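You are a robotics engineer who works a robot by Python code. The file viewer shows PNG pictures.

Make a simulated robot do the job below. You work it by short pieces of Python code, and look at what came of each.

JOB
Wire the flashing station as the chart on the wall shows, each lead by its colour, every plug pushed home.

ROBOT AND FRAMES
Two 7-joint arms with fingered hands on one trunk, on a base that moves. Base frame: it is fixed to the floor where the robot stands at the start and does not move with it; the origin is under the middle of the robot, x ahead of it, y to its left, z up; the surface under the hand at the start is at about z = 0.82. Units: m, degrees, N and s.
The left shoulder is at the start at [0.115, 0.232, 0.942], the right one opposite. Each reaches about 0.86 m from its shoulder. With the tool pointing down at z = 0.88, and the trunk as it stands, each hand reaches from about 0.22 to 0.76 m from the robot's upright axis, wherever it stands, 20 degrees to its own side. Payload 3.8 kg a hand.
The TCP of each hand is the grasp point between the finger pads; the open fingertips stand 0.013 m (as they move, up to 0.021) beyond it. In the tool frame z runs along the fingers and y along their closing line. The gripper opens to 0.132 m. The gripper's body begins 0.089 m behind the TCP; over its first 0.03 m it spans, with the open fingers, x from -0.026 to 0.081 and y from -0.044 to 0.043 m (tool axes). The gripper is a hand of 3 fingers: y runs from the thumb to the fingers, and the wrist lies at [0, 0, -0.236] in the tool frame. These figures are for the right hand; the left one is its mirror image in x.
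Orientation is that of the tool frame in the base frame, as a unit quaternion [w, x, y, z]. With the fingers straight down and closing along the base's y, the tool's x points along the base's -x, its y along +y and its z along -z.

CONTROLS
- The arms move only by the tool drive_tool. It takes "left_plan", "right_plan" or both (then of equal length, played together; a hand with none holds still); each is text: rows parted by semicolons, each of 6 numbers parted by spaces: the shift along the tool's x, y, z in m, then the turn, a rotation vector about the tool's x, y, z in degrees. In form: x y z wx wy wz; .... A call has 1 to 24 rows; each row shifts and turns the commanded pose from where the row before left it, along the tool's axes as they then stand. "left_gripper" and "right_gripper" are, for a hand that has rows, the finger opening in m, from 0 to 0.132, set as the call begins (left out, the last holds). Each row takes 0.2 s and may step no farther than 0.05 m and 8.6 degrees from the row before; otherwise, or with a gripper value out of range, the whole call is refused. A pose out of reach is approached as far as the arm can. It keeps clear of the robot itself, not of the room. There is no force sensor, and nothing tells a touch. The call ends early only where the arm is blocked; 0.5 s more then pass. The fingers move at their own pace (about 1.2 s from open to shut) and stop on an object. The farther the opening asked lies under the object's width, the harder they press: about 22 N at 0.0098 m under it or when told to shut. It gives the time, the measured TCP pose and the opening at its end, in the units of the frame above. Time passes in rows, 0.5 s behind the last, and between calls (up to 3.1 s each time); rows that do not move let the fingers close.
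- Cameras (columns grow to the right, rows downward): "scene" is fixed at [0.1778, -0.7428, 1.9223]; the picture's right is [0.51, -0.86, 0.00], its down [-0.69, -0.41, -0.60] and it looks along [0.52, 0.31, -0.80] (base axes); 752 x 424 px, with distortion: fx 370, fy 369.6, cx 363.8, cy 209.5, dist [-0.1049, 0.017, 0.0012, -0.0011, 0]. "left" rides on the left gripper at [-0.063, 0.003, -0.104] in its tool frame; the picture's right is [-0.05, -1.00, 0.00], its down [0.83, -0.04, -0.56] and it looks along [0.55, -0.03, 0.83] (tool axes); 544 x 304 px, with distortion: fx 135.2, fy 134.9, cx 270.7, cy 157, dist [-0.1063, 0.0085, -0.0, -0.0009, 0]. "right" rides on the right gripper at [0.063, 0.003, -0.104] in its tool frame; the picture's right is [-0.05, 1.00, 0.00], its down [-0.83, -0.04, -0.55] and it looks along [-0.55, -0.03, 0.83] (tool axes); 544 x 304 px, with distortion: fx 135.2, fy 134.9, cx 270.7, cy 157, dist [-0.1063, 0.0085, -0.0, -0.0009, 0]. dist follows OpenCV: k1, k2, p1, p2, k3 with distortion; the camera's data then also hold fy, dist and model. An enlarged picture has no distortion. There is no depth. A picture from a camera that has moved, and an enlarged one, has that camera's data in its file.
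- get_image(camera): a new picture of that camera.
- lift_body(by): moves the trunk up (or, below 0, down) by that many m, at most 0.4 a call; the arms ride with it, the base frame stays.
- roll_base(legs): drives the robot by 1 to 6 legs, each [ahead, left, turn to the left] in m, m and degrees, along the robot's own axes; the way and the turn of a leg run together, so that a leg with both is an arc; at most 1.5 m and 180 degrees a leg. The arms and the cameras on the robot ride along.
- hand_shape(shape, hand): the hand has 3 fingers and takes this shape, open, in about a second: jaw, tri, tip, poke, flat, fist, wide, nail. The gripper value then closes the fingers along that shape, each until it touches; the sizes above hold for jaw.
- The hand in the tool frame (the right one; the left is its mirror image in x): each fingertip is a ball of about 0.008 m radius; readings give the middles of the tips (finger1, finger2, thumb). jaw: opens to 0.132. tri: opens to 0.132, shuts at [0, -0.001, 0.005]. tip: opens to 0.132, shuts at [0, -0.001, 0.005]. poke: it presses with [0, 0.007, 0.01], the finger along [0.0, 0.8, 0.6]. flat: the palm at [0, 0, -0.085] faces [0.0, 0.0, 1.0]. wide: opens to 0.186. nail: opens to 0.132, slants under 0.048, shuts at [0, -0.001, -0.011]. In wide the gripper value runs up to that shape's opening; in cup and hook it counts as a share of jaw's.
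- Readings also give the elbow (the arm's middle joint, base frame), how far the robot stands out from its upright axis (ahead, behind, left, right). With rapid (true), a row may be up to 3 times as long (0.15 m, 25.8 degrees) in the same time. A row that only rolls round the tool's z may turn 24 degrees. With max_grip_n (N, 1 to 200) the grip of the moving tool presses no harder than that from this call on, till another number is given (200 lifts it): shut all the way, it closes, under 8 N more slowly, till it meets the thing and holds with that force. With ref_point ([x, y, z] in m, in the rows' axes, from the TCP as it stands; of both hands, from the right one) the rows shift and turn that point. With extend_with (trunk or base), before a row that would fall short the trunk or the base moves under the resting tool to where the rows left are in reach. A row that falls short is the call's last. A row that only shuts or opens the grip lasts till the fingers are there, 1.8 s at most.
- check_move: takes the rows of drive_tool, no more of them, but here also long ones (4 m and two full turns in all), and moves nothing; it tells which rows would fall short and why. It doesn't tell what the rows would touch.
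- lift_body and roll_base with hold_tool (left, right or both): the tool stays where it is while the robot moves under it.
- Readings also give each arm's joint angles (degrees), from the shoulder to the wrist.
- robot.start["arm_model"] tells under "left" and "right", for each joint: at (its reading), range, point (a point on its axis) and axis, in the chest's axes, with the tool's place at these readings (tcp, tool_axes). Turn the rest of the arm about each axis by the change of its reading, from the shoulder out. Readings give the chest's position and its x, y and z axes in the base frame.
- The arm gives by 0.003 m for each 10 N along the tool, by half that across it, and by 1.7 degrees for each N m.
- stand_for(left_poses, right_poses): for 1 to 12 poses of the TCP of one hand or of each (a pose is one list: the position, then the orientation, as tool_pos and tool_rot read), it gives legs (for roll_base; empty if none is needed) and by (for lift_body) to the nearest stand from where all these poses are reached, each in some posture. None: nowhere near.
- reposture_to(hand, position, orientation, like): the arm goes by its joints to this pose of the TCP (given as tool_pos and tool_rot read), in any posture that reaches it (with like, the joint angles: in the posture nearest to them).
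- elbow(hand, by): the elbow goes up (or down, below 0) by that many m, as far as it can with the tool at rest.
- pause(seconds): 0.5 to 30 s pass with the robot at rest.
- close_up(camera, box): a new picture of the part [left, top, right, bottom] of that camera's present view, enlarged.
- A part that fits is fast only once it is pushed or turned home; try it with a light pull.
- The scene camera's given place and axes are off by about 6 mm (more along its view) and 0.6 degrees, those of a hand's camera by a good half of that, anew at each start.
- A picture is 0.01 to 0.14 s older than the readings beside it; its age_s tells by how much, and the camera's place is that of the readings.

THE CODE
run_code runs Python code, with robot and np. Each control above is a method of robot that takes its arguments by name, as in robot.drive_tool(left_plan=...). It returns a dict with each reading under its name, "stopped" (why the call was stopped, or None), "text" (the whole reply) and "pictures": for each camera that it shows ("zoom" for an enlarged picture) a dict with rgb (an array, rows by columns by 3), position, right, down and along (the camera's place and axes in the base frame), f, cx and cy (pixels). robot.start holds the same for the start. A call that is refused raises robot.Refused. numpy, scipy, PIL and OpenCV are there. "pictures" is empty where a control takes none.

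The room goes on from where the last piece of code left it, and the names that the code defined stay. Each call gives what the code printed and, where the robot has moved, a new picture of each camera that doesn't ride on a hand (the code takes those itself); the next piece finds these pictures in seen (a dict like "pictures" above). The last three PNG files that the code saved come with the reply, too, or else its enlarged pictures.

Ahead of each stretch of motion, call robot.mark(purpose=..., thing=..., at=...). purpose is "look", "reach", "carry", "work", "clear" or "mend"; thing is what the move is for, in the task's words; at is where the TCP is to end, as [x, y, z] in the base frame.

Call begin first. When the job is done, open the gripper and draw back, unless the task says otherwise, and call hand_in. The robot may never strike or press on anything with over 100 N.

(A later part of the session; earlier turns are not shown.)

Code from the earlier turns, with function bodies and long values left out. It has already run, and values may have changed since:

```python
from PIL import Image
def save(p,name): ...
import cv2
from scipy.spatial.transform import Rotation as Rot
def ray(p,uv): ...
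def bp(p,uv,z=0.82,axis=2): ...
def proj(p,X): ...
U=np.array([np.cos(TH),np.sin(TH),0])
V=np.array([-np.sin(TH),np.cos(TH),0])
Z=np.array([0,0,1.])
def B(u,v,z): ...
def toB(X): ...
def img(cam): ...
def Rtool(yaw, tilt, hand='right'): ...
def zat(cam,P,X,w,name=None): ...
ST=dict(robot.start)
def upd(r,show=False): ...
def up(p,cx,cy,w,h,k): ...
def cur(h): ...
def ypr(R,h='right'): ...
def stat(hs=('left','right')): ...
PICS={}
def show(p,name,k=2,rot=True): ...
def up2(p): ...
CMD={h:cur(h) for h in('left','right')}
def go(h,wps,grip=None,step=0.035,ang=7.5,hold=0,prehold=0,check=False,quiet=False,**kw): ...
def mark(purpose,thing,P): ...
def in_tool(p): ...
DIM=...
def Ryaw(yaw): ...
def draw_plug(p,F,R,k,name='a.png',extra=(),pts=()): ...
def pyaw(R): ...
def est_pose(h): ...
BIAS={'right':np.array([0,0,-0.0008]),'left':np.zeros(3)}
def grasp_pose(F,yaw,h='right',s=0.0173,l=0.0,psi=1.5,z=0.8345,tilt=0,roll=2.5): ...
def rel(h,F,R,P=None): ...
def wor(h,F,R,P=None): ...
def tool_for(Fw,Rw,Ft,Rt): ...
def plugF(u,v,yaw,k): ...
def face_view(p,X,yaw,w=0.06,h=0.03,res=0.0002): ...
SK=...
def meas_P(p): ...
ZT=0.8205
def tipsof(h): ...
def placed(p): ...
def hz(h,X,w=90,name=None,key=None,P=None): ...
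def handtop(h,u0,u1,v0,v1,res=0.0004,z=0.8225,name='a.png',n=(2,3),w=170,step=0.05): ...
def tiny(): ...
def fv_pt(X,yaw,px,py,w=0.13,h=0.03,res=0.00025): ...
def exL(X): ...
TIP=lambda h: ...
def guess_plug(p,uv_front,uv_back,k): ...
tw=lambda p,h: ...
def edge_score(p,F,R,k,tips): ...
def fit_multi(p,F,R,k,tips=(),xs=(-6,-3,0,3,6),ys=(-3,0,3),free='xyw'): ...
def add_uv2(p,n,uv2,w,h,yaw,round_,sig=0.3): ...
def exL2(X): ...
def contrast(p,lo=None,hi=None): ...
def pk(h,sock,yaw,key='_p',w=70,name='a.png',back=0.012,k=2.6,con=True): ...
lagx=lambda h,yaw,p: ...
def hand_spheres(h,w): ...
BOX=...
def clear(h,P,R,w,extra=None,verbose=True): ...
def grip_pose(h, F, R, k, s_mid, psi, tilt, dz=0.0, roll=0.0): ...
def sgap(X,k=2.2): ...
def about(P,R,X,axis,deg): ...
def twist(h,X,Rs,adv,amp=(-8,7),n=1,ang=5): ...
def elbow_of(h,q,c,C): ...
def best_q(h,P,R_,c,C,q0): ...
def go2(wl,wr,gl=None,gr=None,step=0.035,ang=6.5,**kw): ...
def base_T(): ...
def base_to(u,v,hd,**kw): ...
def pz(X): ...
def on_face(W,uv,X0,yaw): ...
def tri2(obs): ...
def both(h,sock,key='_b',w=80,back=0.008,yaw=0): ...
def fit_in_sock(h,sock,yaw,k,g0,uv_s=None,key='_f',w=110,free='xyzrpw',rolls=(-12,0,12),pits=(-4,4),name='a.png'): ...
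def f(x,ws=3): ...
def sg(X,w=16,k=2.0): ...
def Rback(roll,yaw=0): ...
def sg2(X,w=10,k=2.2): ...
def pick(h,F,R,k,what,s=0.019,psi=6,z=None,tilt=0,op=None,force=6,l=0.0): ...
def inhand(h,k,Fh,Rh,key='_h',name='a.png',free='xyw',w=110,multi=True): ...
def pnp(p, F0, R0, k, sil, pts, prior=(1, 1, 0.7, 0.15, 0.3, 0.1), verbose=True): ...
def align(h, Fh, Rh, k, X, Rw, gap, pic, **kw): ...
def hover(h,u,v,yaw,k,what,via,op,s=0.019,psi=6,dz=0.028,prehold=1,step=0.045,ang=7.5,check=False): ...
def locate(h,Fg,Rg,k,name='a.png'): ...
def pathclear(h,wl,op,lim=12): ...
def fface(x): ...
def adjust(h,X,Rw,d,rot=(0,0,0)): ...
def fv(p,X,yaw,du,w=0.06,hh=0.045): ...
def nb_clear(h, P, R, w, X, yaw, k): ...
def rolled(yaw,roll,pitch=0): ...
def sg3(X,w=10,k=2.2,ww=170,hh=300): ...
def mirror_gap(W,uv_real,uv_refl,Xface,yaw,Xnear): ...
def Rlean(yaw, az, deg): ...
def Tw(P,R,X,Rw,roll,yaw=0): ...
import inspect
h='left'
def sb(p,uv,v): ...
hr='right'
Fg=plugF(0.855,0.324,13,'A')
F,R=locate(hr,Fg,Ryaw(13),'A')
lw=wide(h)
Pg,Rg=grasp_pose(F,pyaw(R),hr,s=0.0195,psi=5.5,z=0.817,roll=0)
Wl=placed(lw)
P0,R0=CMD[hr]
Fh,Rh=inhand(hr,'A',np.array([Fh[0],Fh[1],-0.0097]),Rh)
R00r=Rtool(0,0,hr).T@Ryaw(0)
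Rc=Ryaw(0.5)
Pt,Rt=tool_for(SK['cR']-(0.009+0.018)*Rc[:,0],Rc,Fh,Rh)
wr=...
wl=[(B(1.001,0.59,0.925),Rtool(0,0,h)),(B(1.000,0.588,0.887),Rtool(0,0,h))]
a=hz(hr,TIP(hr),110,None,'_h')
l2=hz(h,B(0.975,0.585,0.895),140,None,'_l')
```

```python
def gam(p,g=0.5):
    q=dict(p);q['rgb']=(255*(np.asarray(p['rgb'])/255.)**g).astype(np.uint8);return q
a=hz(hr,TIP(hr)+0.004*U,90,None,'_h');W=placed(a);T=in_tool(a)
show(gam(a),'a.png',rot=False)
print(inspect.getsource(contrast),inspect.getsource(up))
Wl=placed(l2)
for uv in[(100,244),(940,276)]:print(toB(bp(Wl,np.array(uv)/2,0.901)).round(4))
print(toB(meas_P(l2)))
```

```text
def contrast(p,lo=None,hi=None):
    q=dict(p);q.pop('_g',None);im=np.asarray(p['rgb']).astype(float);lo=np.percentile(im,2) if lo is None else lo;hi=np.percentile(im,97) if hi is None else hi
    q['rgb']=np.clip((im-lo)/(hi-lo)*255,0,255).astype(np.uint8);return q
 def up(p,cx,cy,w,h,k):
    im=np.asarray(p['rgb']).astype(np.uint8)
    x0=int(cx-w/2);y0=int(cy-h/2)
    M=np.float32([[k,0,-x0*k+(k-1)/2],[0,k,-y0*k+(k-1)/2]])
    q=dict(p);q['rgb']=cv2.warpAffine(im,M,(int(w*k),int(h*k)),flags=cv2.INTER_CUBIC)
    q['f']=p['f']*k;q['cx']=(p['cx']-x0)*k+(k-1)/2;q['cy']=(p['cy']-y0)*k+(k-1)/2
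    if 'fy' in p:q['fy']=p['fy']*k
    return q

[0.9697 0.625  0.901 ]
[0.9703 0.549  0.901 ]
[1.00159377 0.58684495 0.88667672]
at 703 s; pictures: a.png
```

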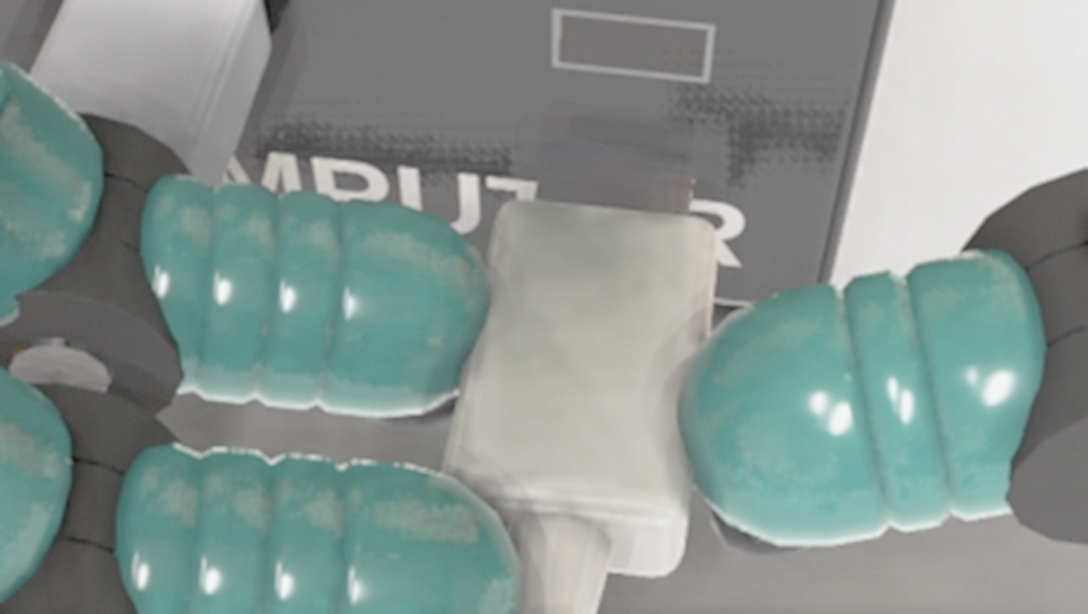

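```python
q=up(a,310,85,140,150,4);im=np.asarray(q['rgb']).astype(float)
im=cv2.GaussianBlur(im,(0,0),2)
sub=im[200:380,100:500];lo=np.percentile(sub,1,axis=(0,1));hi=np.percentile(sub,85,axis=(0,1))
Image.fromarray(np.clip((im-lo+4)/(hi-lo+10)*255,0,255).astype(np.uint8)).save('a.png')
for pt in[(9,6,1.7),(9,-6,1.7),(-35.2,0,0)]:print(proj(T,Fh+Rh@np.array(pt)*1e-3)*2)
a2=hz(hr,TIP(hr)-0.006*U,90,None,'_h2');show(gam(a2,0.8),'b.png',rot=False)
```

```text
[545.21454136 138.88037774]
[698.64920938 155.00018748]
[540.71235215 669.01407413]
at 705 s; pictures: a.png, b.png
```

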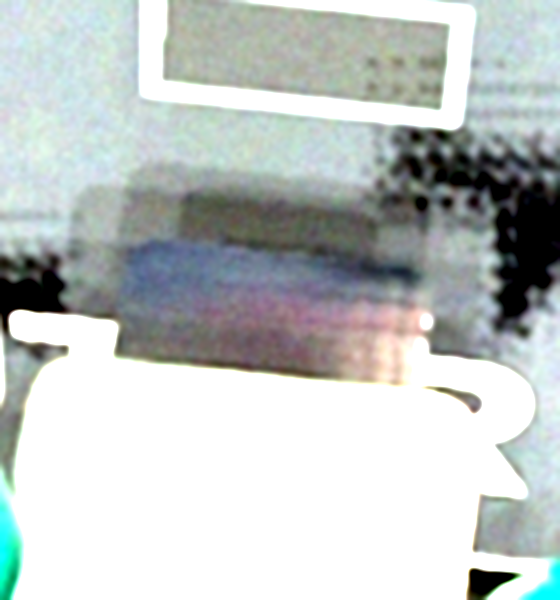

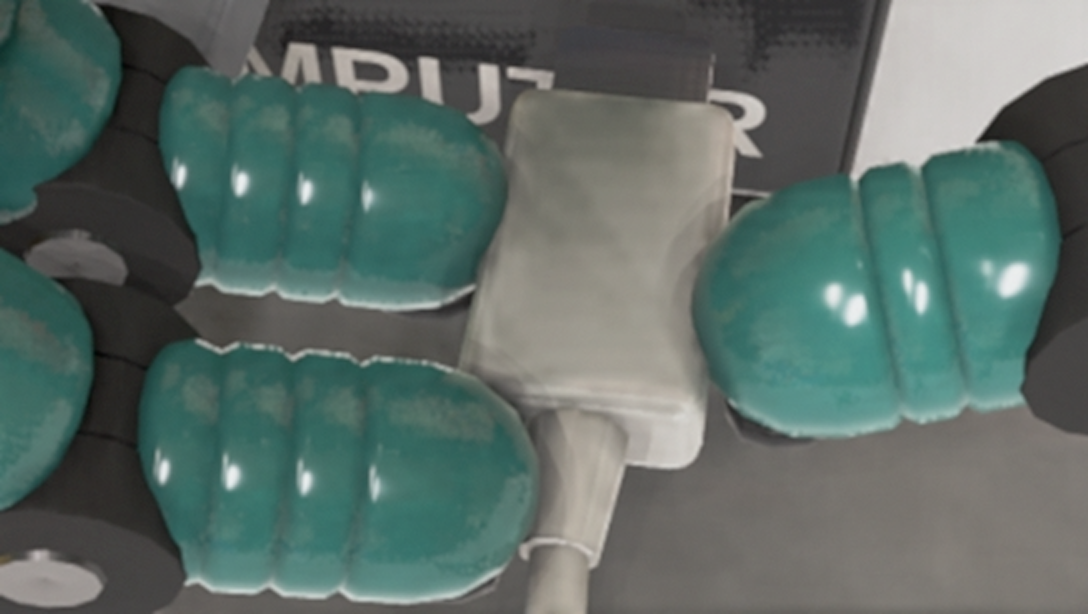

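```python
T2=in_tool(a2)
def xfer(p_from,uv,p_to):
    o,d=ray(p_from,np.array(uv)/2);return proj(p_to,o+d*0.12)
rel_px=xfer(T2,(558,552),T)
sil=np.array([(560,202),(660,210),(492,235),(450,440),(713,260),(690,520),(640,574)])/2
F1,R1=pnp(T,Fh,Rh,'A',sil,[((9,6,1.7),(272.5,69.5)),((9,-6,1.7),(347.5,77)),((-35.2,0,0),rel_px)])
print((F1*1e3).round(1),Rot.from_matrix(R00r.T@R1).as_rotvec(degrees=True).round(1))
cs=[on_face(W,np.array(uv)/2,SK['cR'],0.5) for uv in[(554,9),(714,24),(709,82),(553,67)]]
for c in cs:print(toB(c).round(4))
X=np.mean(cs,0);print('centre',toB(X).round(4))
Fw,Rw_=wor(hr,F1,R1,a['cmd']);nt=Fw+Rw_@np.array([.009,0,.0017]);print('nose',toB(nt).round(4),Rot.from_matrix(Rc.T@Rw_).as_rotvec(degrees=True).round(1))
print('mirror',mirror_gap(W,np.array([310,73.2]),np.array([240+280/4,10+200/4]),SK['cR'],0.5,nt))
```

```text
pnp [-0.4  0.1  0.9  0.1  2.   0.2] rms 1.36
[-17.   -3.7 -10.6] [  0.3   2.  -10.5]
[0.8195 0.5717 0.8661]
[0.8196 0.5579 0.8662]
[0.8196 0.5578 0.8596]
[0.8195 0.5717 0.8595]
centre [0.8195 0.5648 0.8629]
nose [0.8012 0.5637 0.8695] [0.  2.  0.4]
mirror (np.float64(1.3952491215045482), array([ 0.9645984 , -0.17725889,  0.86939622]))
at 705 s; pictures: none, as the robot has not moved
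```

```python
print(toB(a['cmd'][0]),toB(meas_P(a)),toB(meas_P(a2)),toB(cur(hr)[0]))
print('bottom',toB(bp(W,np.array((732,301.5))/2,0.8205)).round(4))
print('sock@0.8605',toB(bp(W,np.array((632.5,45.5))/2,0.8605)).round(4))
pw=hz(hr,SK['cR']+0.02*V+0.005*Z,230,None,'_w');Ww=placed(pw)
im=face_view(Ww,B(0.821,0.585,0.862),0.5,0.12,0.10,0.00015)
Image.fromarray((255*(im/255.)**0.6).astype(np.uint8)).save('a.png')
print(list(PICS.keys()))
```

```text
[0.77475461 0.56379169 0.85753259] [0.77318134 0.56264342 0.85707762] [0.77318162 0.56264154 0.85697762] [0.77300661 0.56276516 0.858     ]
bottom [0.8271 0.5526 0.8205]
sock@0.8605 [0.8222 0.565  0.8605]
['r1', 'l1', '_tmp', 'r1z', 'l1comp', 'l1sup', 'r2', 'r2z', 'r3', 'r3z', 'r4z', 'r5z', 'r6z', 'r7z', 'r8z', 'r9z', 'r10', 'r10z', 'r11z', 'r12z', 'r13z', 'r14z', 'r15z', 'r16', 'r16z', 'r17z', 'r17s', 'r18', 'r19', 'r20', 'r21', 'r22', 'r23', 'r24', 'r25', 'r26', 'r27', 'r28', 'r29', 'r30', 'r31', 'r32', 'r33', 'r34', 'r35', 'r36', 'meter0', 'sup0', 'l3', 'l4', 'l5', 'l6', 'l7', 'l8', 'l9', 'l10', 'l11', 'l12', 'l13', 'l14', 'l16', 'l17', 'l18', 'l19', 'l20', 'l21', 'l22', 'l23', 'l24', 'l25', 'l26', 'l27', 'bk2h', 'bk2g', 'bk2c', 'mw', 'm0', 'm1', 'm2', 'm3', 'm4', '_b', 'm6', '_f', 'rc', 'gA', '_h', 'c0', 'c1', 'c5', 'c6', '_g', '_h0', 'd0', 'mref', 'o0', 'oref', 'sup1', '_g2', 'p0', 'pref', 'c4', 'r0', 'rref', '_z', '_r', '_f2', '_f3', '_m', '_l', '_h2', '_w']
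at 708 s; pictures: a.png
```

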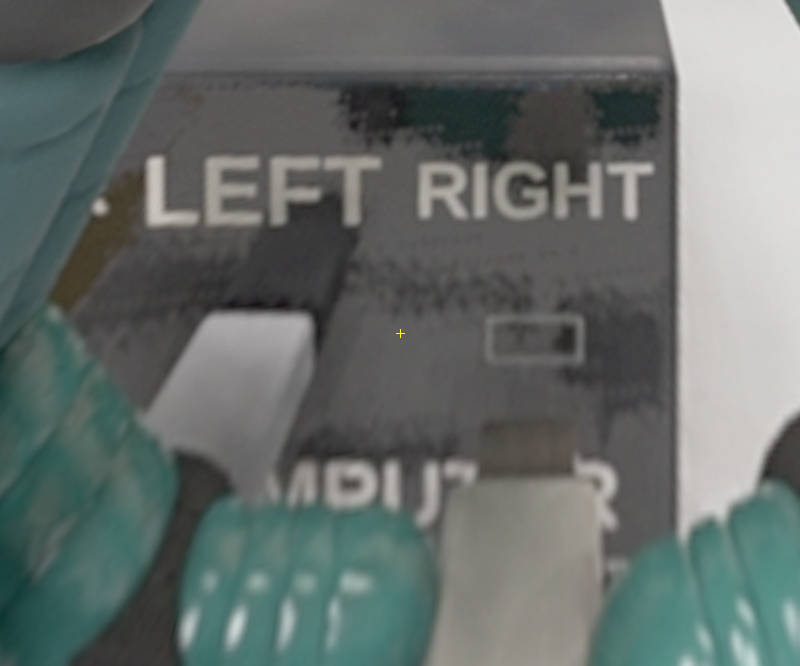

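```python
X=on_face(W,np.array((632.5,45.5))/2,B(0.8228,0.565,0.86),0.5);print(toB(X));SK['cR']=X
Fh,Rh=F1,R1
Rr=Rot.from_rotvec(-Rc[:,0]*np.radians(-2.0)).as_matrix()@Rc   # finger (left) side up by 2 deg
for Rq in(Rc,Rr):
    for g in(0.0115,0.0):
        Pt,Rt=tool_for(X-g*Rc[:,0],Rq,Fh,Rh);print(g,ypr(Rt,hr).round(1),'nb',nb_clear(hr,Pt,Rt,0.0135,X+0.042*Rc[:,1],0.5,'A'),clear(hr,Pt-0.003*U,Rt,0.0135,verbose=False))
```

```text
[0.82279989 0.56501241 0.85995863]
0.0115 [11.   1.9 -0.4] nb -6.7 {'computer': (np.float64(11.1), [-12.0, 15.0, -11.0])}
0.0 [11.   1.9 -0.4] nb -6.7 {'computer': (np.float64(-0.4), [-12.0, 15.0, -11.0])}
0.0115 [11.   2.3  1.5] nb -5.5 {'computer': (np.float64(11.1), [-12.0, 15.0, -11.0])}
0.0 [11.   2.3  1.5] nb -5.5 {'computer': (np.float64(-0.4), [-12.0, 15.0, -11.0])}
at 708 s; pictures: none, as the robot has not moved
```

```python
BOX['computer']=(BOX['computer'][0]+0.002*U,)+BOX['computer'][1:]
Pd=B(0.755,0.495,0.8175);Rd=Rtool(24,0,hr)
wr=[(B(0.765,0.535,0.856),Rtool(16,0,hr)),(Pd+0.012*Z,Rd),(Pd,Rd)]
pathclear(hr,wr,0.014)
mark('mend','white lead, big plug (set down to grip with the jaw)',Pd)
go(hr,wr,step=0.02)
Fg,Rg=wor(hr,Fh,Rh)
go(hr,[],grip=0.030,hold=1,quiet=True)
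go(hr,[(Pd+0.05*Z,Rtool(20,0,hr))],step=0.025,quiet=True)
r=upd(robot.hand_shape(shape='jaw',hand='right'));stat([hr])
Fg[2]=ZT+0.0045
F,R=locate(hr,Fg,Ryaw(pyaw(Rg)),'A')
```

```text
Traceback (most recent call last):
  File "code258", line 6, in <module>
    go(hr,wr,step=0.02)
    ~~^^^^^^^^^^^^^^^^^
  File "code18", line 30, in go
    stat([h]);p,R=cur(h);print('   off cmd mm',(toB(p-CMD[h][0])*1000).round(1),'deg',np.degrees(toB(Rot.from_matrix(R@CMD[h][1].T).as_rotvec())).round(2))
    ~~~~^^^^^
  File "code16", line 11, in stat
    p,R=cur(h);print(h,toB(p).round(4),ypr(R,h).round(2),'w',ST[h+'_gripper_width'],'q',np.round(ST[h+'_joint angles']).astype(int).tolist())
        ~~~^^^
  File "code16", line 5, in cur
    def cur(h): return np.array(ST[h+'_tool_pos']),Rq(ST[h+'_tool_rot'])
                                                   ~~^^^^^^^^^^^^^^^^^^^
TypeError: 'numpy.ndarray' object is not callable
at 710 s; pictures: scene
```

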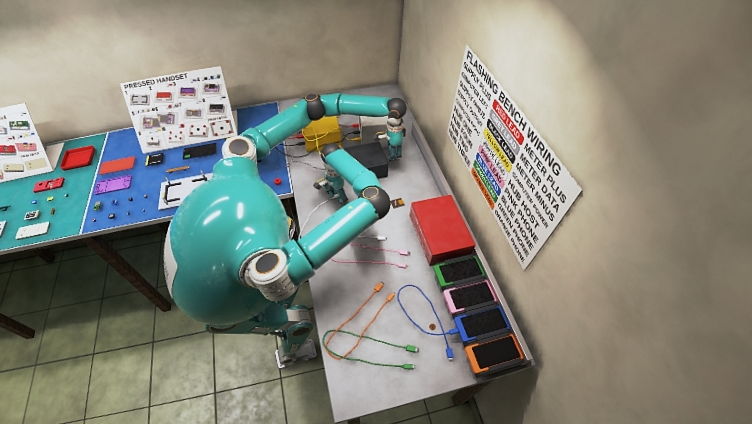

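```python
Rq=lambda q:Rot.from_quat([q[1],q[2],q[3],q[0]]).as_matrix()
import types,ast,textwrap
bad=set()
for n_,f_ in list(globals().items()):
    if isinstance(f_,types.FunctionType):
        try: src=textwrap.dedent(inspect.getsource(f_));tr=ast.parse(src)
        except Exception: continue
        def names(co):
            s_=set(co.co_names)
            for c_ in co.co_consts:
                if isinstance(c_,types.CodeType): s_|=names(c_)
            return s_
        nm=names(f_.__code__)
        for nd in ast.walk(tr):
            if isinstance(nd,ast.Call) and isinstance(nd.func,ast.Name) and nd.func.id in nm and nd.func.id in globals() and not callable(globals()[nd.func.id]): bad.add((n_,nd.func.id))
print(bad)
stat();print(toB(CMD[hr][0]))
```

```text
set()
left [1.0014 0.5875 0.888 ] [-0.04  0.11  0.04] w 0.0 q [108, 53, -65, 67, 88, -97, -61]
right [0.7549 0.4949 0.8181] [24.18  0.45  0.08] w 0.0104 q [125, 16, -87, 91, 96, -77, -5]
[0.755  0.495  0.8175]
at 710 s; pictures: none, as the robot has not moved
```

```python
Fg,Rg=wor(hr,Fh,Rh)
go(hr,[],grip=0.030,hold=1,quiet=True)
go(hr,[(Pd+0.05*Z,Rtool(20,0,hr))],step=0.025,quiet=True)
r=upd(robot.hand_shape(shape='jaw',hand='right'));stat([hr])
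Fg[2]=ZT+0.0045
F,R=locate(hr,Fg,Ryaw(pyaw(Rg)),'A')
```

```text
right [0.7535 0.4936 0.8657] [20.54  0.34  0.07] w 0.1265 q [129, 18, -83, 91, 100, -81, -2]
score 4.85 fit {'x': np.float64(0.02), 'y': np.float64(0.07), 'w': np.float64(0.23)} n 81 rms 0.7
[0.7777 0.5058 0.825 ] 26.1
at 718 s; pictures: scene, a.png
```

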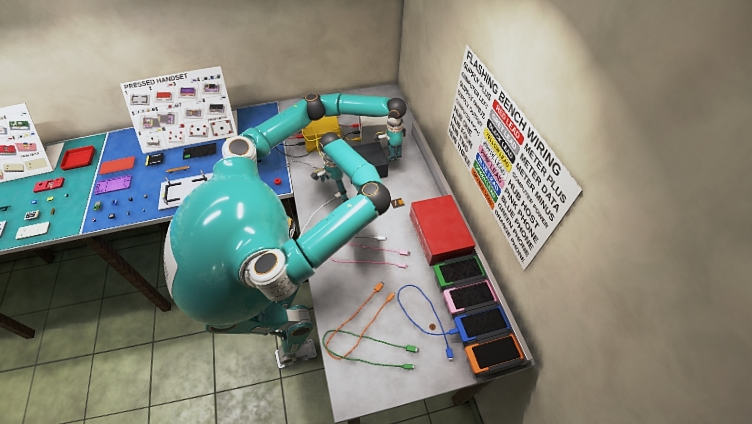

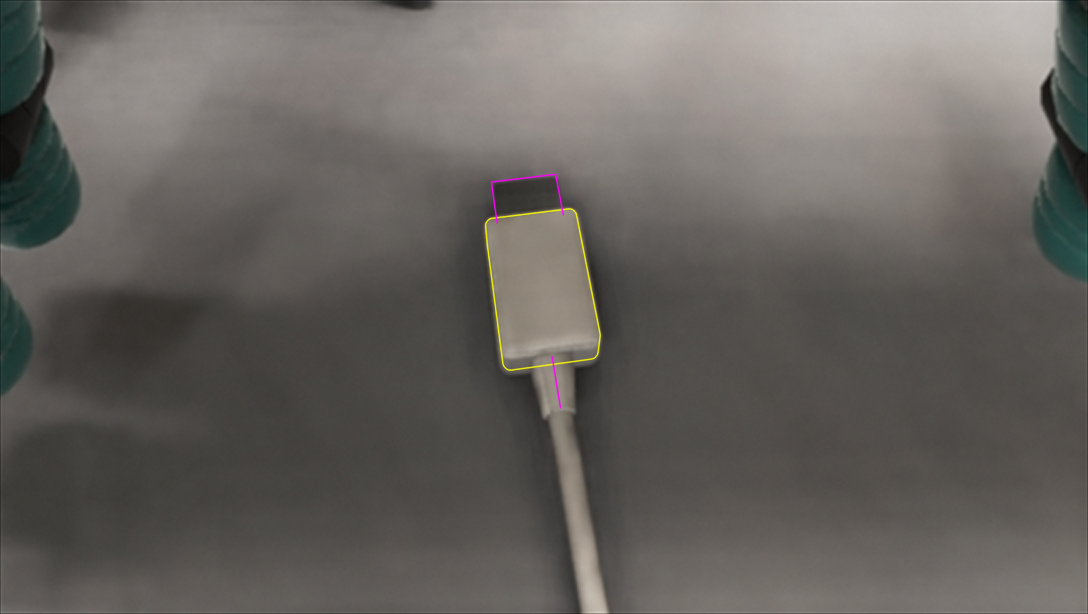

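```python
def jpick(h,F,R,what,s=0.019,psi=7,z=0.8335,op=0.027,force=8,roll=1.5,n0=2,purpose='reach'):
    Pg,Rg=grasp_pose(F,pyaw(R),h,s=s,psi=psi,z=z,roll=roll,tilt=0);Pg=Pg-np.r_[BIAS[h][:2],0]
    mark(purpose,what,Pg)
    if n0: go(h,[(Pg+0.017*Z,Rg)],grip=op,step=0.006,ang=4,prehold=n0,quiet=True)
    go(h,[(Pg+0.008*Z,Rg),(Pg,Rg)],step=0.02,grip=op)
    go(h,[],grip=0.0,hold=1,max_grip_n=force);print(np.round(np.array(ST[h+'_fingertips'])*1e3,1).tolist())
F=F-0.0005*R[:,0]
jpick(hr,F,R,'white lead, big plug',n0=1)
Fh,Rh=rel(hr,F,R);print((Fh*1e3).round(1))
P0,R0=CMD[hr]
mark('carry','white lead, big plug to COMPUTER RIGHT',SK['cR']-0.045*U+0.008*Z)
go(hr,[(P0+0.016*Z,R0)],step=0.008)
Fh,Rh=inhand(hr,'A',Fh,Rh)
```

```text
right [0.7588 0.4951 0.8355] [33.44  0.31  1.42] w 0.0263 q [125, 17, -85, 90, 97, -78, -16]
   off cmd mm [-1.4 -2.1  2. ] deg [ 0.01 -0.15  0.34]
right [0.7593 0.4952 0.8352] [33.33  0.55  1.33] w 0.0123 q [125, 17, -85, 90, 97, -78, -15]
   off cmd mm [-0.9 -2.   1.7] deg [ 0.07 -0.4   0.22]
[[11.9, 10.0, 3.8], [-12.3, 10.4, 4.7], [0.0, -17.3, 4.6]]
[-18.8  -2.5   7.7]
right [0.758  0.4949 0.8479] [33.33  0.3   1.53] w 0.0118 q [126, 18, -84, 91, 98, -80, -15]
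   off cmd mm [-2.2 -2.3 -1.6] deg [ 0.1  -0.07  0.22]
score 4.96 fit {'x': np.float64(-0.01), 'y': np.float64(-0.01), 'w': np.float64(-0.01)} n 43 rms 0.66
in hand [-18.1  -5.3   7.6] rpw [ -1.5   0.  -12.7] [[12.0, 10.0, 5.2], [-12.3, 10.4, 4.7], [0.6, -16.0, 3.0]]
at 728 s; pictures: scene, a.png
```

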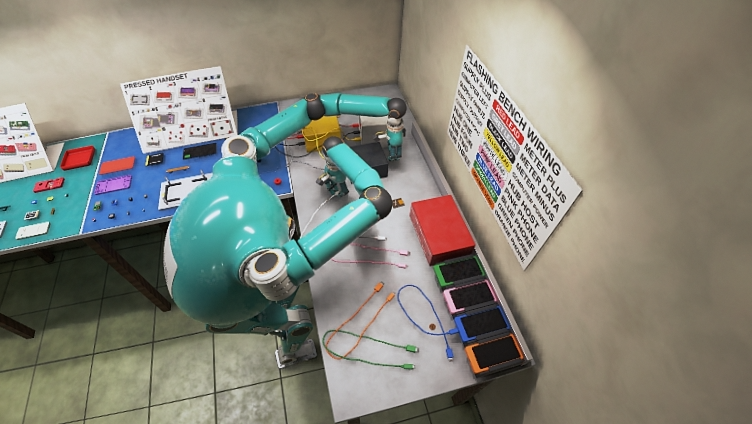

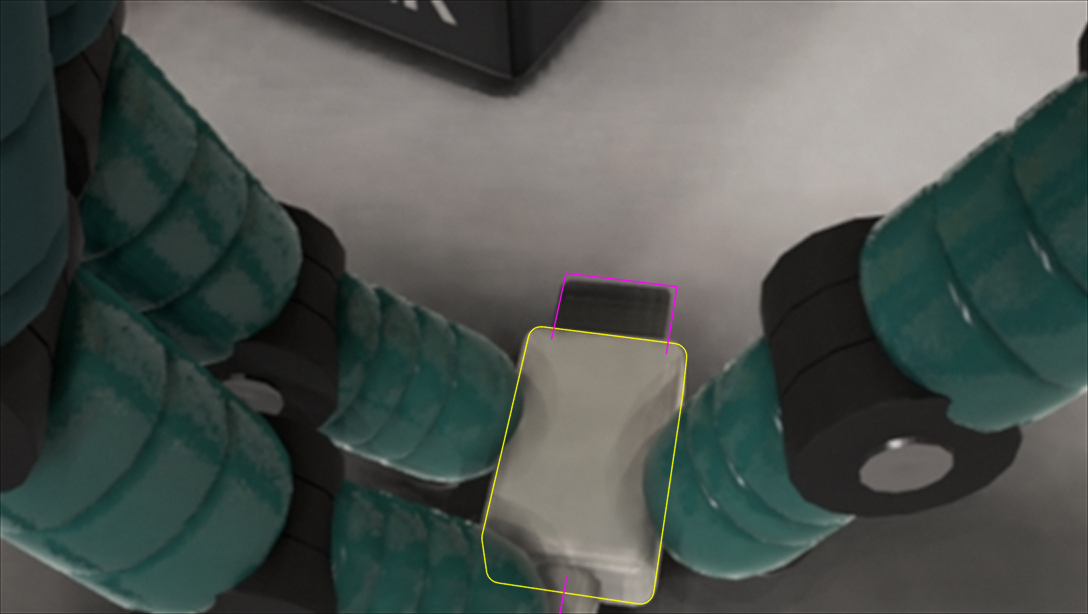

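```python
Pt,Rt=tool_for(SK['cR']-(0.009+0.012)*Rc[:,0],Rc,Fh,Rh);print(toB(Pt),ypr(Rt,hr))
wr=[(B(0.765,0.53,0.868),Rtool(22,0,hr)),(Pt-BIAS[hr]+0.003*Z,Rt)]
wl=[(B(0.9915,0.588,0.887),Rtool(0,0,h))]
go2(wl,wr,step=0.02)
def JT(h): 
    p,Rt=est_pose(h);return p+Rt@np.array([(-1 if h=='right' else 1)*0.010,-0.003,0.005])
a=hz(hr,JT(hr),110,None,'_h');W=placed(a);T=in_tool(a)
draw_plug(up2(gam(T,0.6)),Fh,Rh,'A','a.png');show(gam(a,0.6),'b.png',rot=False)
print(np.round(np.array(ST[hr+'_fingertips'])*1e3,1).tolist(),toB(meas_P(a)-a['cmd'][0]))
```

```text
[0.78294727 0.56565822 0.86765863] [13.21806613  0.18290692  1.4888167 ]
left [0.9932 0.5864 0.8874] [-0.04  0.11  0.04] w 0.0 q [107, 54, -65, 70, 89, -96, -59]
right [0.7791 0.5642 0.8702] [13.57  0.25  1.62] w 0.0118 q [129, 6, -82, 67, 101, -83, -7]
[[12.0, 10.0, 5.2], [-12.3, 10.4, 4.7], [0.6, -16.0, 3.0]] [-0.00397167 -0.00024797  0.0007171 ]
at 733 s; pictures: scene, a.png, b.png
```

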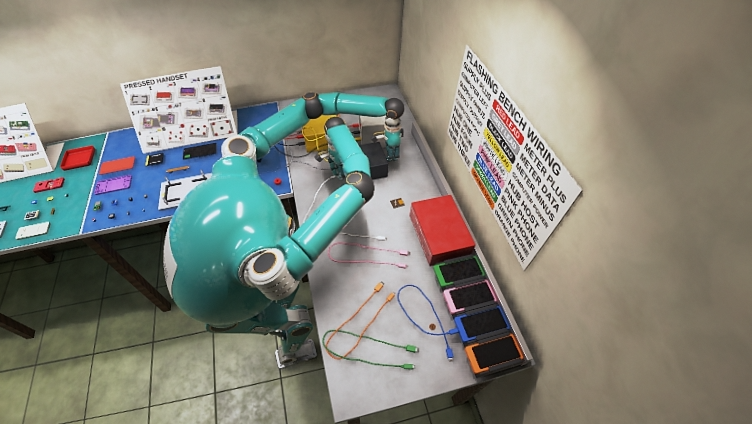

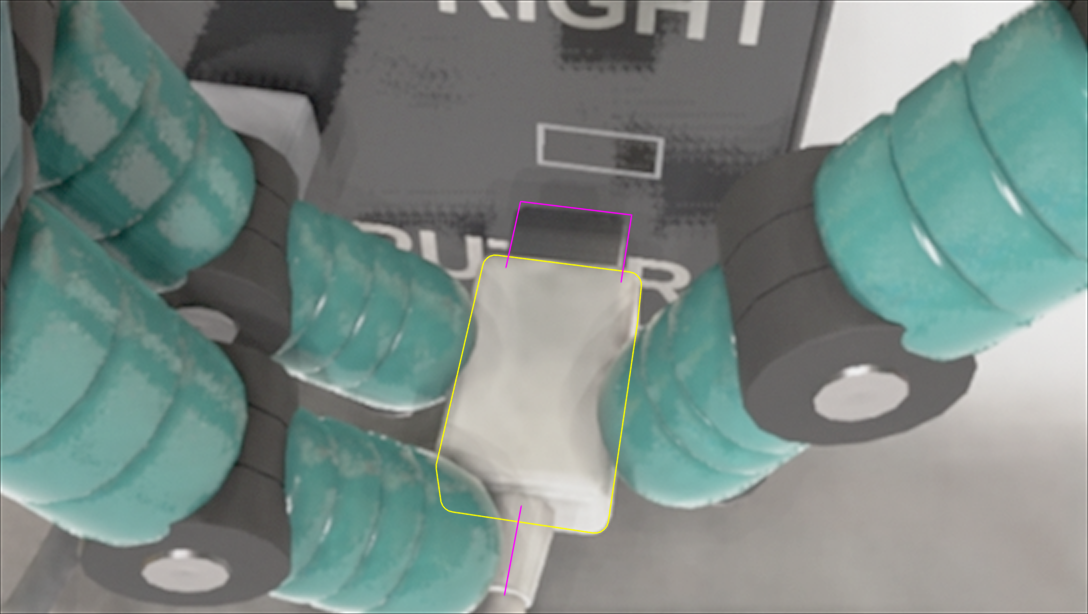

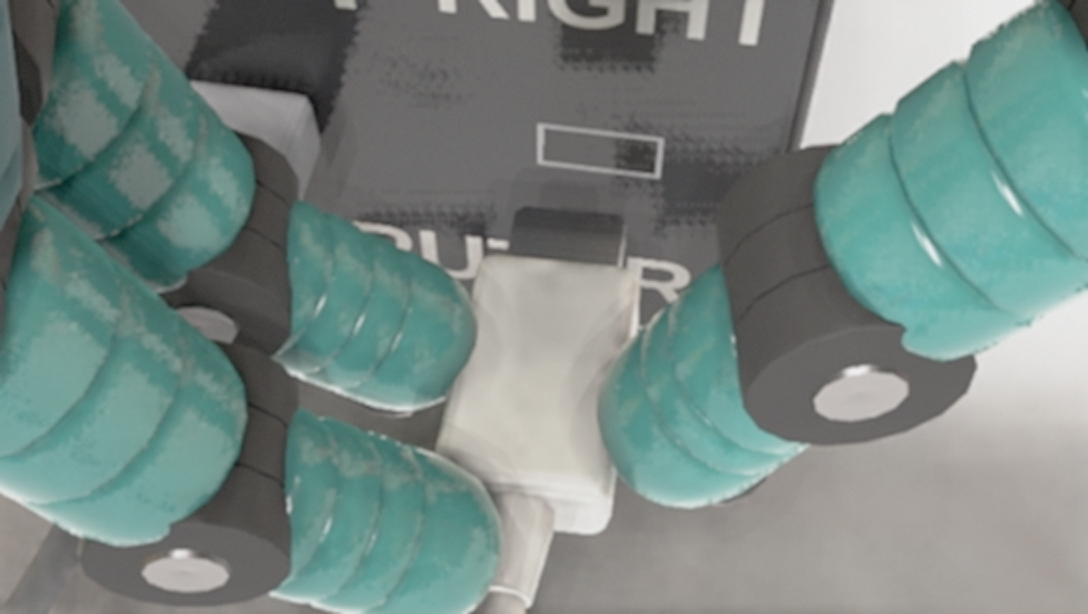

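```python
sil=np.array([(520,257),(600,265),(472,290),(443,435),(636,310),(614,495),(585,532)])/2
F1,R1=pnp(T,Fh,Rh,'A',sil,[((9,6,1.7),(517/2,205.5/2)),((9,-6,1.7),(628/2,215/2)),((-35.2,0,0),(509/2,599/2))])
print((F1*1e3).round(1),Rot.from_matrix(R00r.T@R1).as_rotvec(degrees=True).round(1))
uvs=[(538,123),(663.5,138),(660.5,178),(538,163)]
for du in(0,0.002,0.004):
    cs=[on_face(W,np.array(uv)/2,SK['cR']+du*U,0.5) for uv in uvs];print(du,toB(np.mean(cs,0)).round(4),round(np.linalg.norm(cs[0]-cs[1])*1e3,2),round(np.linalg.norm(cs[2]-cs[3])*1e3,2),round(toB(cs[0]-cs[3])[2]*1e3,2))
Fw,Rw_=wor(hr,F1,R1,a['cmd']);print('nose',toB(Fw+0.009*Rw_[:,0]).round(4),Rot.from_matrix(Rc.T@Rw_).as_rotvec(degrees=True).round(1))
Wo=placed(PICS['_h2']);
po=PICS['_w'];print(toB(meas_P(po)-po['cmd'][0]))
```

```text
pnp [-1.   0.1  1.1 -0.3  2.   1.2] rms 0.8
[-17.2  -5.    6.5] [ -1.6   2.1 -11.5]
0 [0.8228 0.5642 0.8607] 14.21 14.4 6.75
0.002 [0.8248 0.5644 0.8585] 14.49 14.68 6.88
0.004 [0.8268 0.5646 0.8563] 14.77 14.97 7.01
nose [0.8098 0.5654 0.8638] [-0.1  1.9  1.7]
[-0.00157328 -0.00114828 -0.00055497]
at 733 s; pictures: none, as the robot has not moved
```

```python
Fh,Rh=F1,Rot.from_rotvec(0.7*Rot.from_matrix(R1@Rh.T).as_rotvec()).as_matrix()@Rh
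X=np.mean([on_face(W,np.array(uv)/2,SK['cR']+0.0006*U,0.5) for uv in uvs],0);SK['cR']=X
def alignp(h,Fh,Rh,k,X,Rw,gap,pic):
    Pt,Rt=tool_for(X-(DIM[k]['l']+gap)*Rw[:,0],Rw,Fh,Rh);Pe,Re=pic['cmd'];P0,R0=CMD[h]
    print('move',(Rw.T@(Pt-Pe)*1e3).round(1),(Rw.T@Rot.from_matrix(Rt@Re.T).as_rotvec(degrees=True)).round(1));return (P0+Pt-Pe,Rt@Re.T@R0)
wp=alignp(hr,Fh,Rh,'A',X,Rc,0.003,a)
mark('work','white lead, big plug into COMPUTER RIGHT',X-0.018*U+0.007*Z)
go2([(B(0.9895,0.588,0.887),Rtool(0,0,h))],[wp],step=0.012)
def one(h,X,yaw=0,key='_b',w=80,back=0.006,g=0.6,name='a.png'):
    a=hz(h,X-back*U,w,None,key);save(gam(up(a,272,150,340,280,2.5),g),name)
    print('lag',round(lagx(h,yaw,a)*1e3,1),(toB(meas_P(a)-a['cmd'][0])*1e3).round(1),np.round(np.array(ST[h+'_fingertips'])*1e3,1).tolist());return a
b=one(hr,X,0.5)
```

```text
move [10.5 -0.6 -4.4] [ 0.  -1.3 -1.3]
left [0.992  0.5879 0.8869] [-0.04  0.11  0.04] w 0.0 q [107, 54, -65, 71, 89, -96, -59]
right [0.7914 0.5636 0.8668] [12.16  1.42  1.26] w 0.0118 q [129, 6, -83, 66, 100, -82, -6]
lag 2.1 [-2.2 -1.2 -0.4] [[12.0, 10.0, 5.2], [-12.3, 10.4, 4.7], [0.6, -16.0, 3.0]]
at 736 s; pictures: scene, a.png
```

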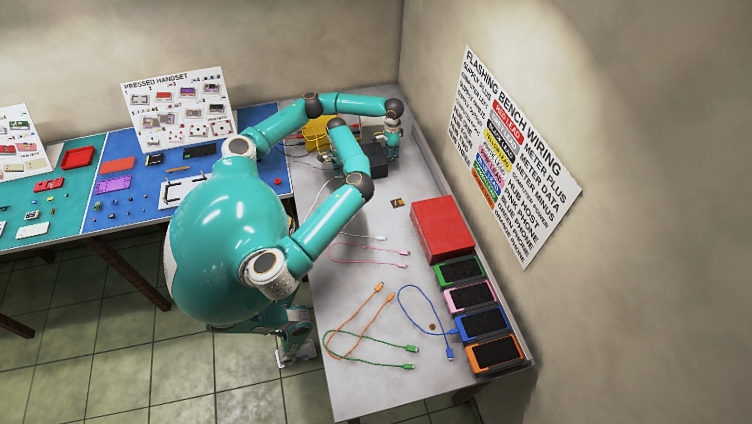

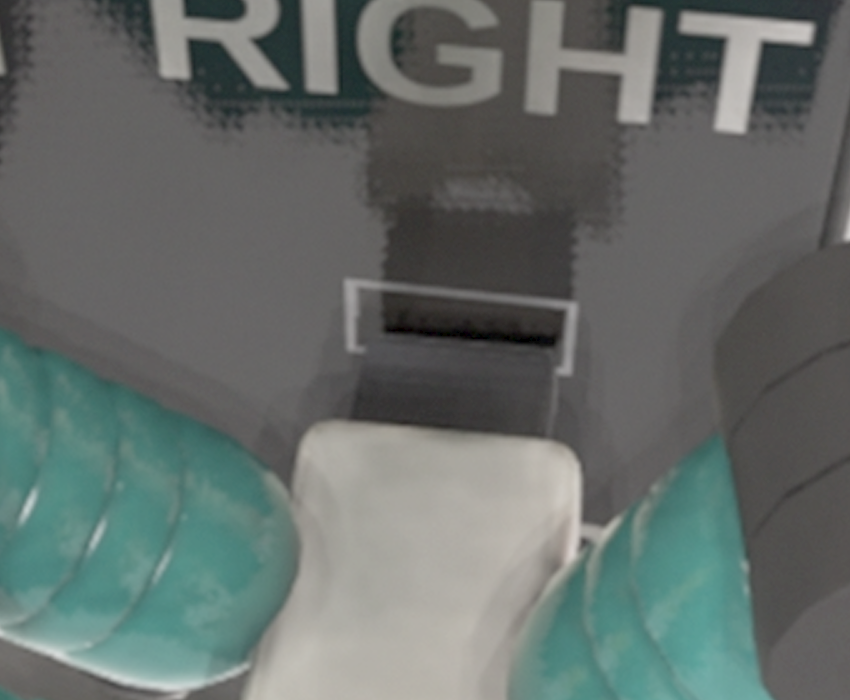

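```python
Wb=up(placed(b),272,150,340,280,2.5)
Fw,Rw_=wor(hr,Fh,Rh,b['cmd']);nt=Fw+Rw_@np.array([.009,0,.002])
d2,Xm=mirror_gap(Wb,np.array([460,341.]),np.array([482,212.]),X,0.5,nt);print('2g+9=',2*d2,'g',d2-4.5)
g_=d2-4.5
o_,d_=ray(Wb,np.array([460,341.]));N1=o_+d_*((nt-o_)@d_);print(toB(N1))
for g2 in(g_,3):
    S=on_face(Wb,np.array([460.5,327.]),N1+g2*1e-3*Rc[:,0],0.5);print(g2,(Rc.T@(N1-S)*1e3).round(2),np.linalg.norm(on_face(Wb,np.array([346,280.]),S,0.5)-on_face(Wb,np.array([577,301.]),S,0.5))*1e3)
q=up(b,290,135,130,110,6);save(contrast(gam(q,0.5),40,150),'a.png')
```

```text
2g+9= 10.93255718926598 g 0.9662785946329899
[0.82019919 0.56440937 0.86189787]
0.9662785946329899 [-0.97 -0.1  -0.18] 13.948053237394314
3 [-3.   -0.31  2.15] 14.258514911605157
at 736 s; pictures: a.png
```

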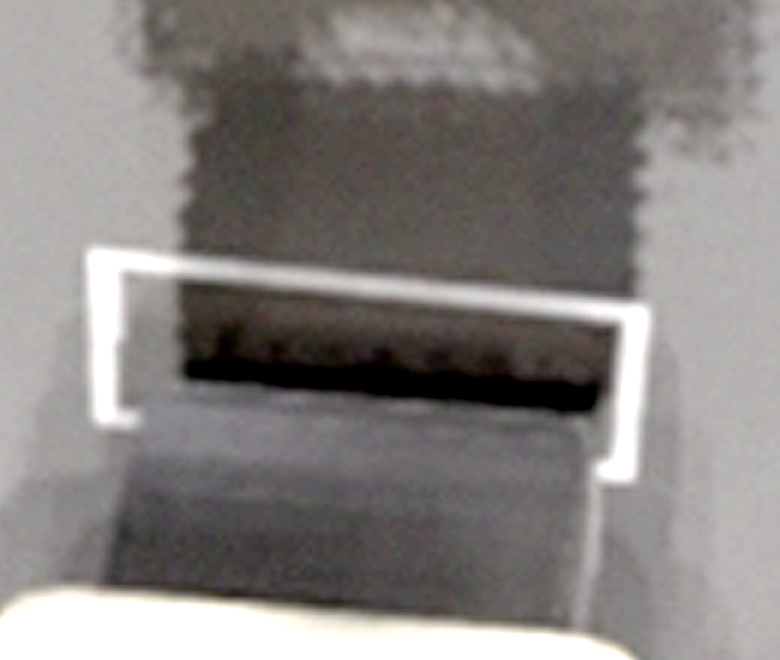

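```python
go(hr,[adjust(hr,X,Rc,(2.4,0.1,0.4))],step=0.01)
b=one(hr,X,0.5,w=60)
```

```text
right [0.7936 0.5637 0.8676] [12.16  1.42  1.26] w 0.0116 q [129, 6, -83, 66, 100, -83, -6]
   off cmd mm [-2.2 -1.5  0.2] deg [0.01 0.09 0.24]
lag 2.0 [-1.8 -1.9  0.4] [[12.0, 10.0, 5.2], [-12.2, 11.8, 4.9], [0.6, -16.0, 3.0]]
at 740 s; pictures: scene, a.png
```

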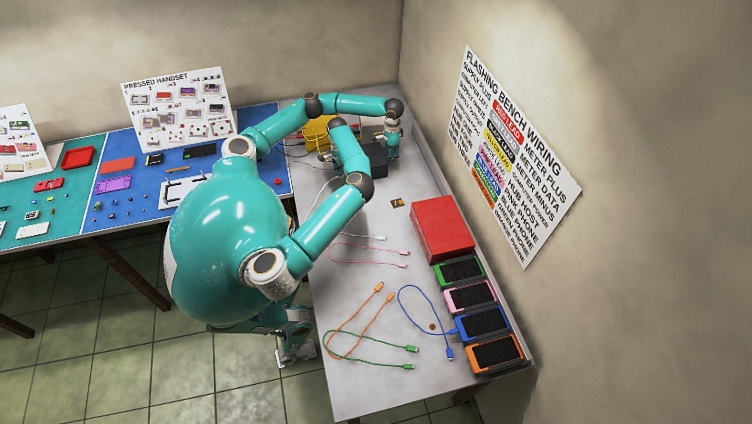

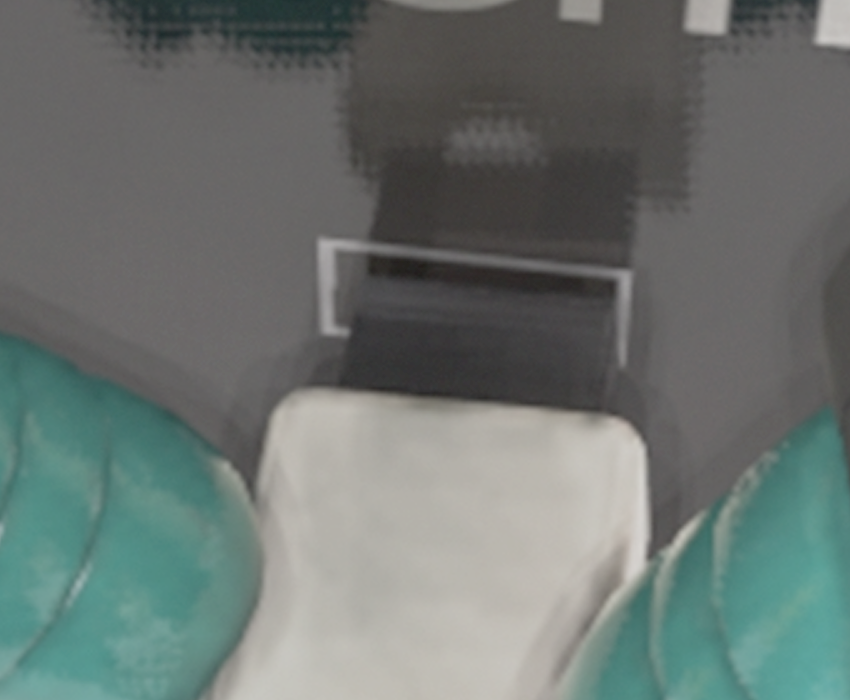

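```python
go(hr,[adjust(hr,X,Rc,(0.2,0.7,0.0))],step=0.01,quiet=True)
go(hr,[adjust(hr,X,Rc,(4.0,0,0.0))],step=0.002)
b=one(hr,X,0.5,w=60)
```

```text
right [0.7942 0.5649 0.8673] [12.16  1.23  1.09] w 0.0103 q [129, 6, -83, 65, 100, -83, -7]
   off cmd mm [-5.8 -1.1 -0.1] deg [-0.2   0.23  0.24]
lag 5.0 [-4.3 -0.4 -0.3] [[12.0, 8.8, 4.6], [-11.5, 12.5, 6.3], [-0.2, -15.6, 3.8]]
at 745 s; pictures: scene, a.png
```

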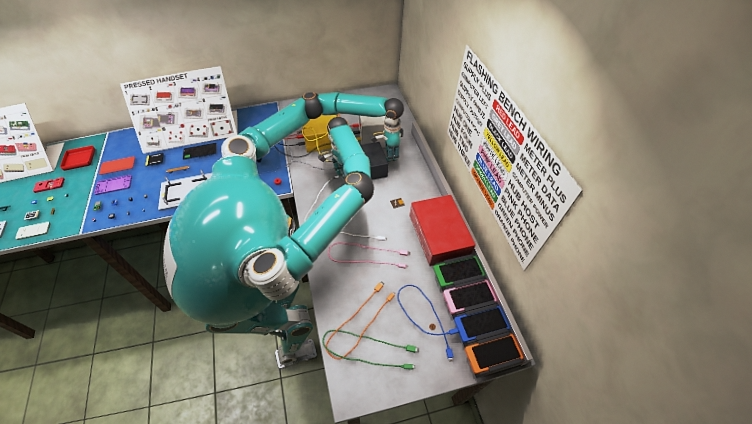

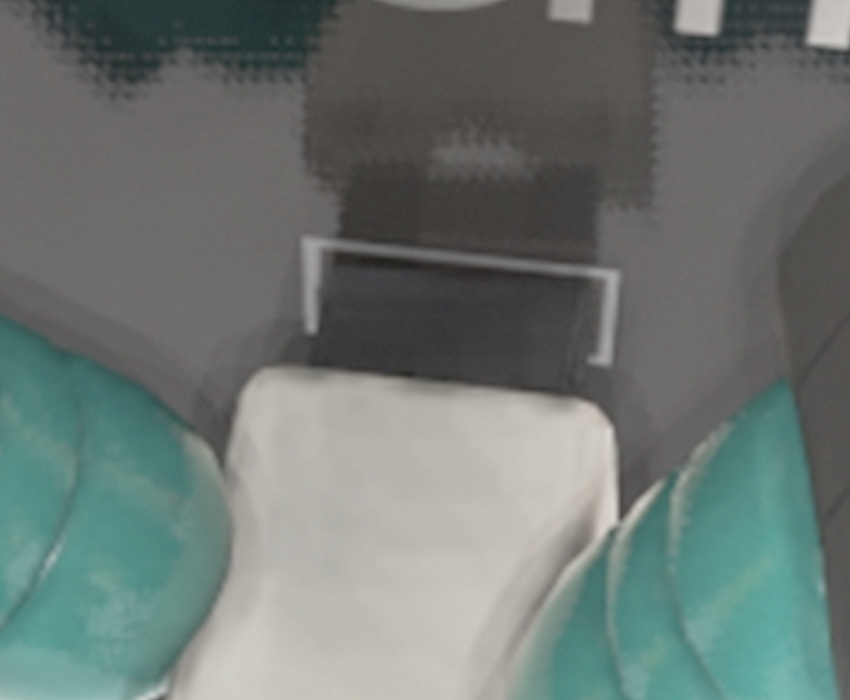

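```python
a=hz(hr,X-0.02*U+0.02*V,150,None,'_t');show(gam(a,0.7),'a.png',rot=False)
q=up(b,285,125,170,110,5);save(contrast(gam(q,0.5),40,150),'b.png')
zz=zat('scene',img('scene'),B(0.80,0.58,0.87),50,'c.png');stat()
```

```text
left [0.9917 0.5879 0.8869] [-0.04  0.11  0.04] w 0.0 q [107, 54, -65, 71, 89, -96, -59]
right [0.7942 0.5649 0.8673] [12.16  1.23  1.09] w 0.0103 q [129, 6, -83, 65, 100, -83, -7]
at 750 s; pictures: a.png, b.png, c.png
```

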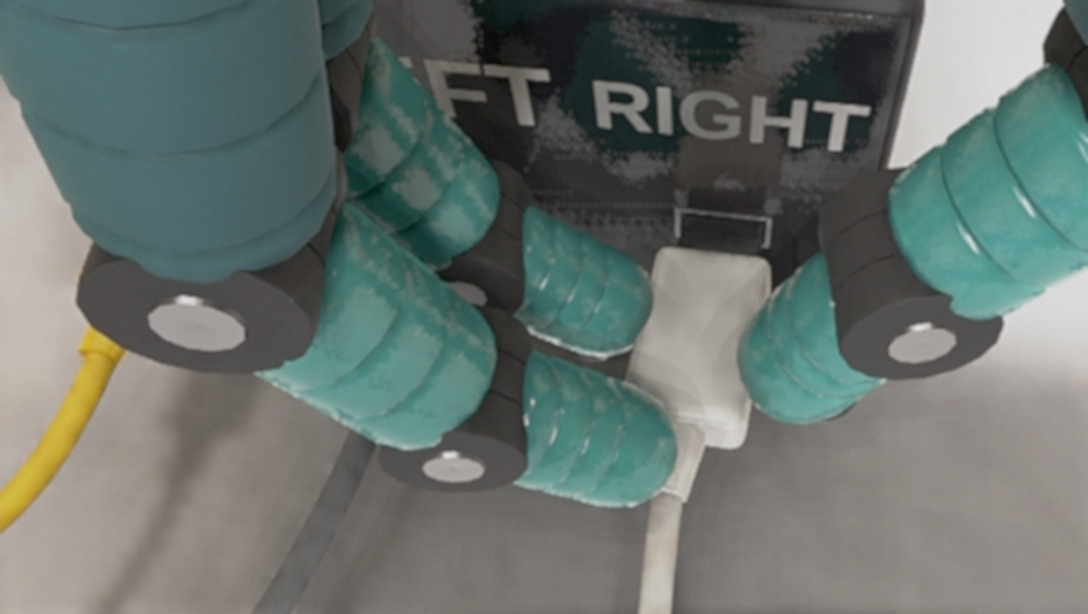

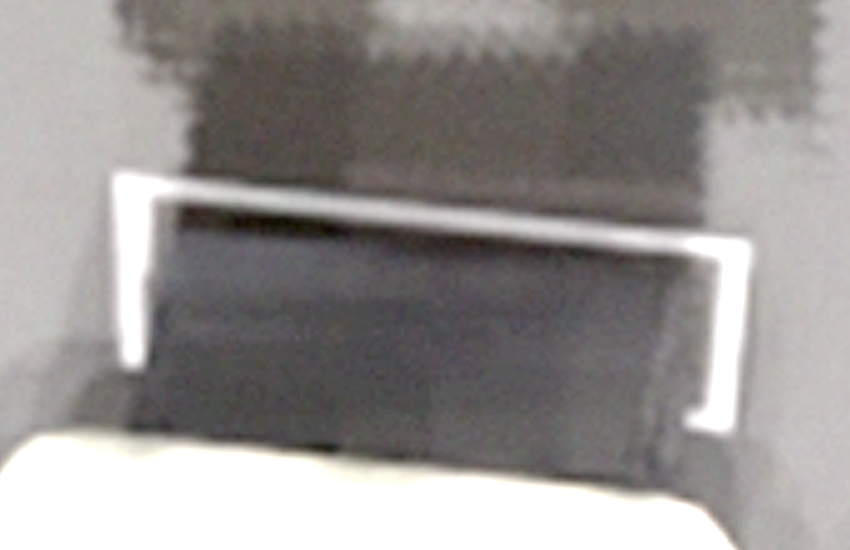

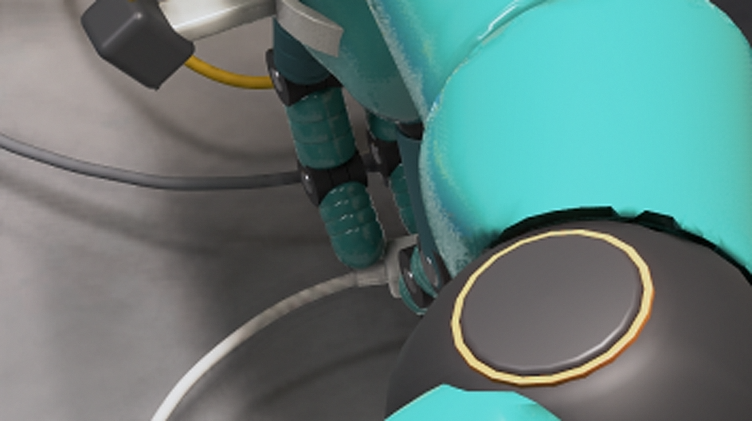

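```python
Tt=in_tool(a)
def at_x(p,uv,x):
    o,d=ray(p,np.array(uv)/2);return (o+d*(x-o[0])/d[0])*1e3
for nm,uv in[('cap',(453,467)),('L',(381,455)),('R',(526,462)),('bot',(455,492)),('cap2',(196,322)),('L2',(78,295)),('R2',(322,318))]:print(nm,at_x(Tt,uv,0.0225).round(1))
for nm,uv in[('tcap',(921,343)),('tL',(845,350)),('tR',(1002,325))]:print(nm,at_x(Tt,uv,0.0105).round(1))
print('front cap',at_x(Tt,(462,295),-0.0015).round(1))
Pe,Re=cur(hr)
G=X+0.042*Rc[:,1]
Fw,Rw_=wor(hr,Fh,Rh,(Pe,Re));print('plug front',toB(Fw),toB(X))
sh=X-0.0082*Rc[:,0]-Fw;print('shift',toB(sh))
for q_ in[(-0.026,-0.00815,0.0045),(-0.013,-0.00815,0.0045),(-0.026,0.00815,0.0045)]:print((Re.T@(G+Rc@np.array(q_)-Pe-sh)*1e3).round(1))
```

```text
cap [ 22.5  25.  -14.8]
L [ 22.5  31.3 -18.4]
R [ 22.5  17.5 -15.3]
bot [22.5 26.  -8.4]
cap2 [ 22.5  38.7 -43.2]
L2 [ 22.5  45.3 -47.2]
R2 [ 22.5  29.3 -43.1]
tcap [ 10.5 -25.2 -15.5]
tL [ 10.5 -16.9 -14.6]
tR [ 10.5 -33.2 -18.6]
front cap [ -1.5  26.8 -10.7]
plug front [0.81216341 0.56380572 0.86102998] [0.82340667 0.56423514 0.86002678]
shift [ 0.00304358  0.00035786 -0.0010032 ]
[-6.7 31.8  2.5]
[-19.4  29.2   2.7]
[-10.   47.8   2.9]
at 750 s; pictures: none, as the robot has not moved
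```

```python
a=hz(hr,X-0.002*U,36,None,'_z');Wz=placed(a)
im=face_view(Wz,X,0.5,0.024,0.018,0.000025).astype(float)
im=cv2.GaussianBlur(im,(0,0),2.5);im=np.clip(((im/255)**0.5*255-45)/(140-45)*255,0,255).astype(np.uint8)
Image.fromarray(im).save('a.png');print(lagx(hr,0.5,a),toB(meas_P(a)-a['cmd'][0]))
for k_ in['c1','c5','c6','c0','c4']:
    p_=PICS[k_];print(k_,toB(p_['cmd'][0]).round(4))
```

```text
0.0050437340854875634 [-0.00427551 -0.00034983 -0.00033314]
c1 [0.7709 0.605  0.8526]
c5 [0.9076 0.8341 0.8503]
c6 [0.9007 0.835  0.8503]
c0 [0.7709 0.605  0.8526]
c4 [0.8027 0.6434 0.8504]
at 752 s; pictures: a.png
```

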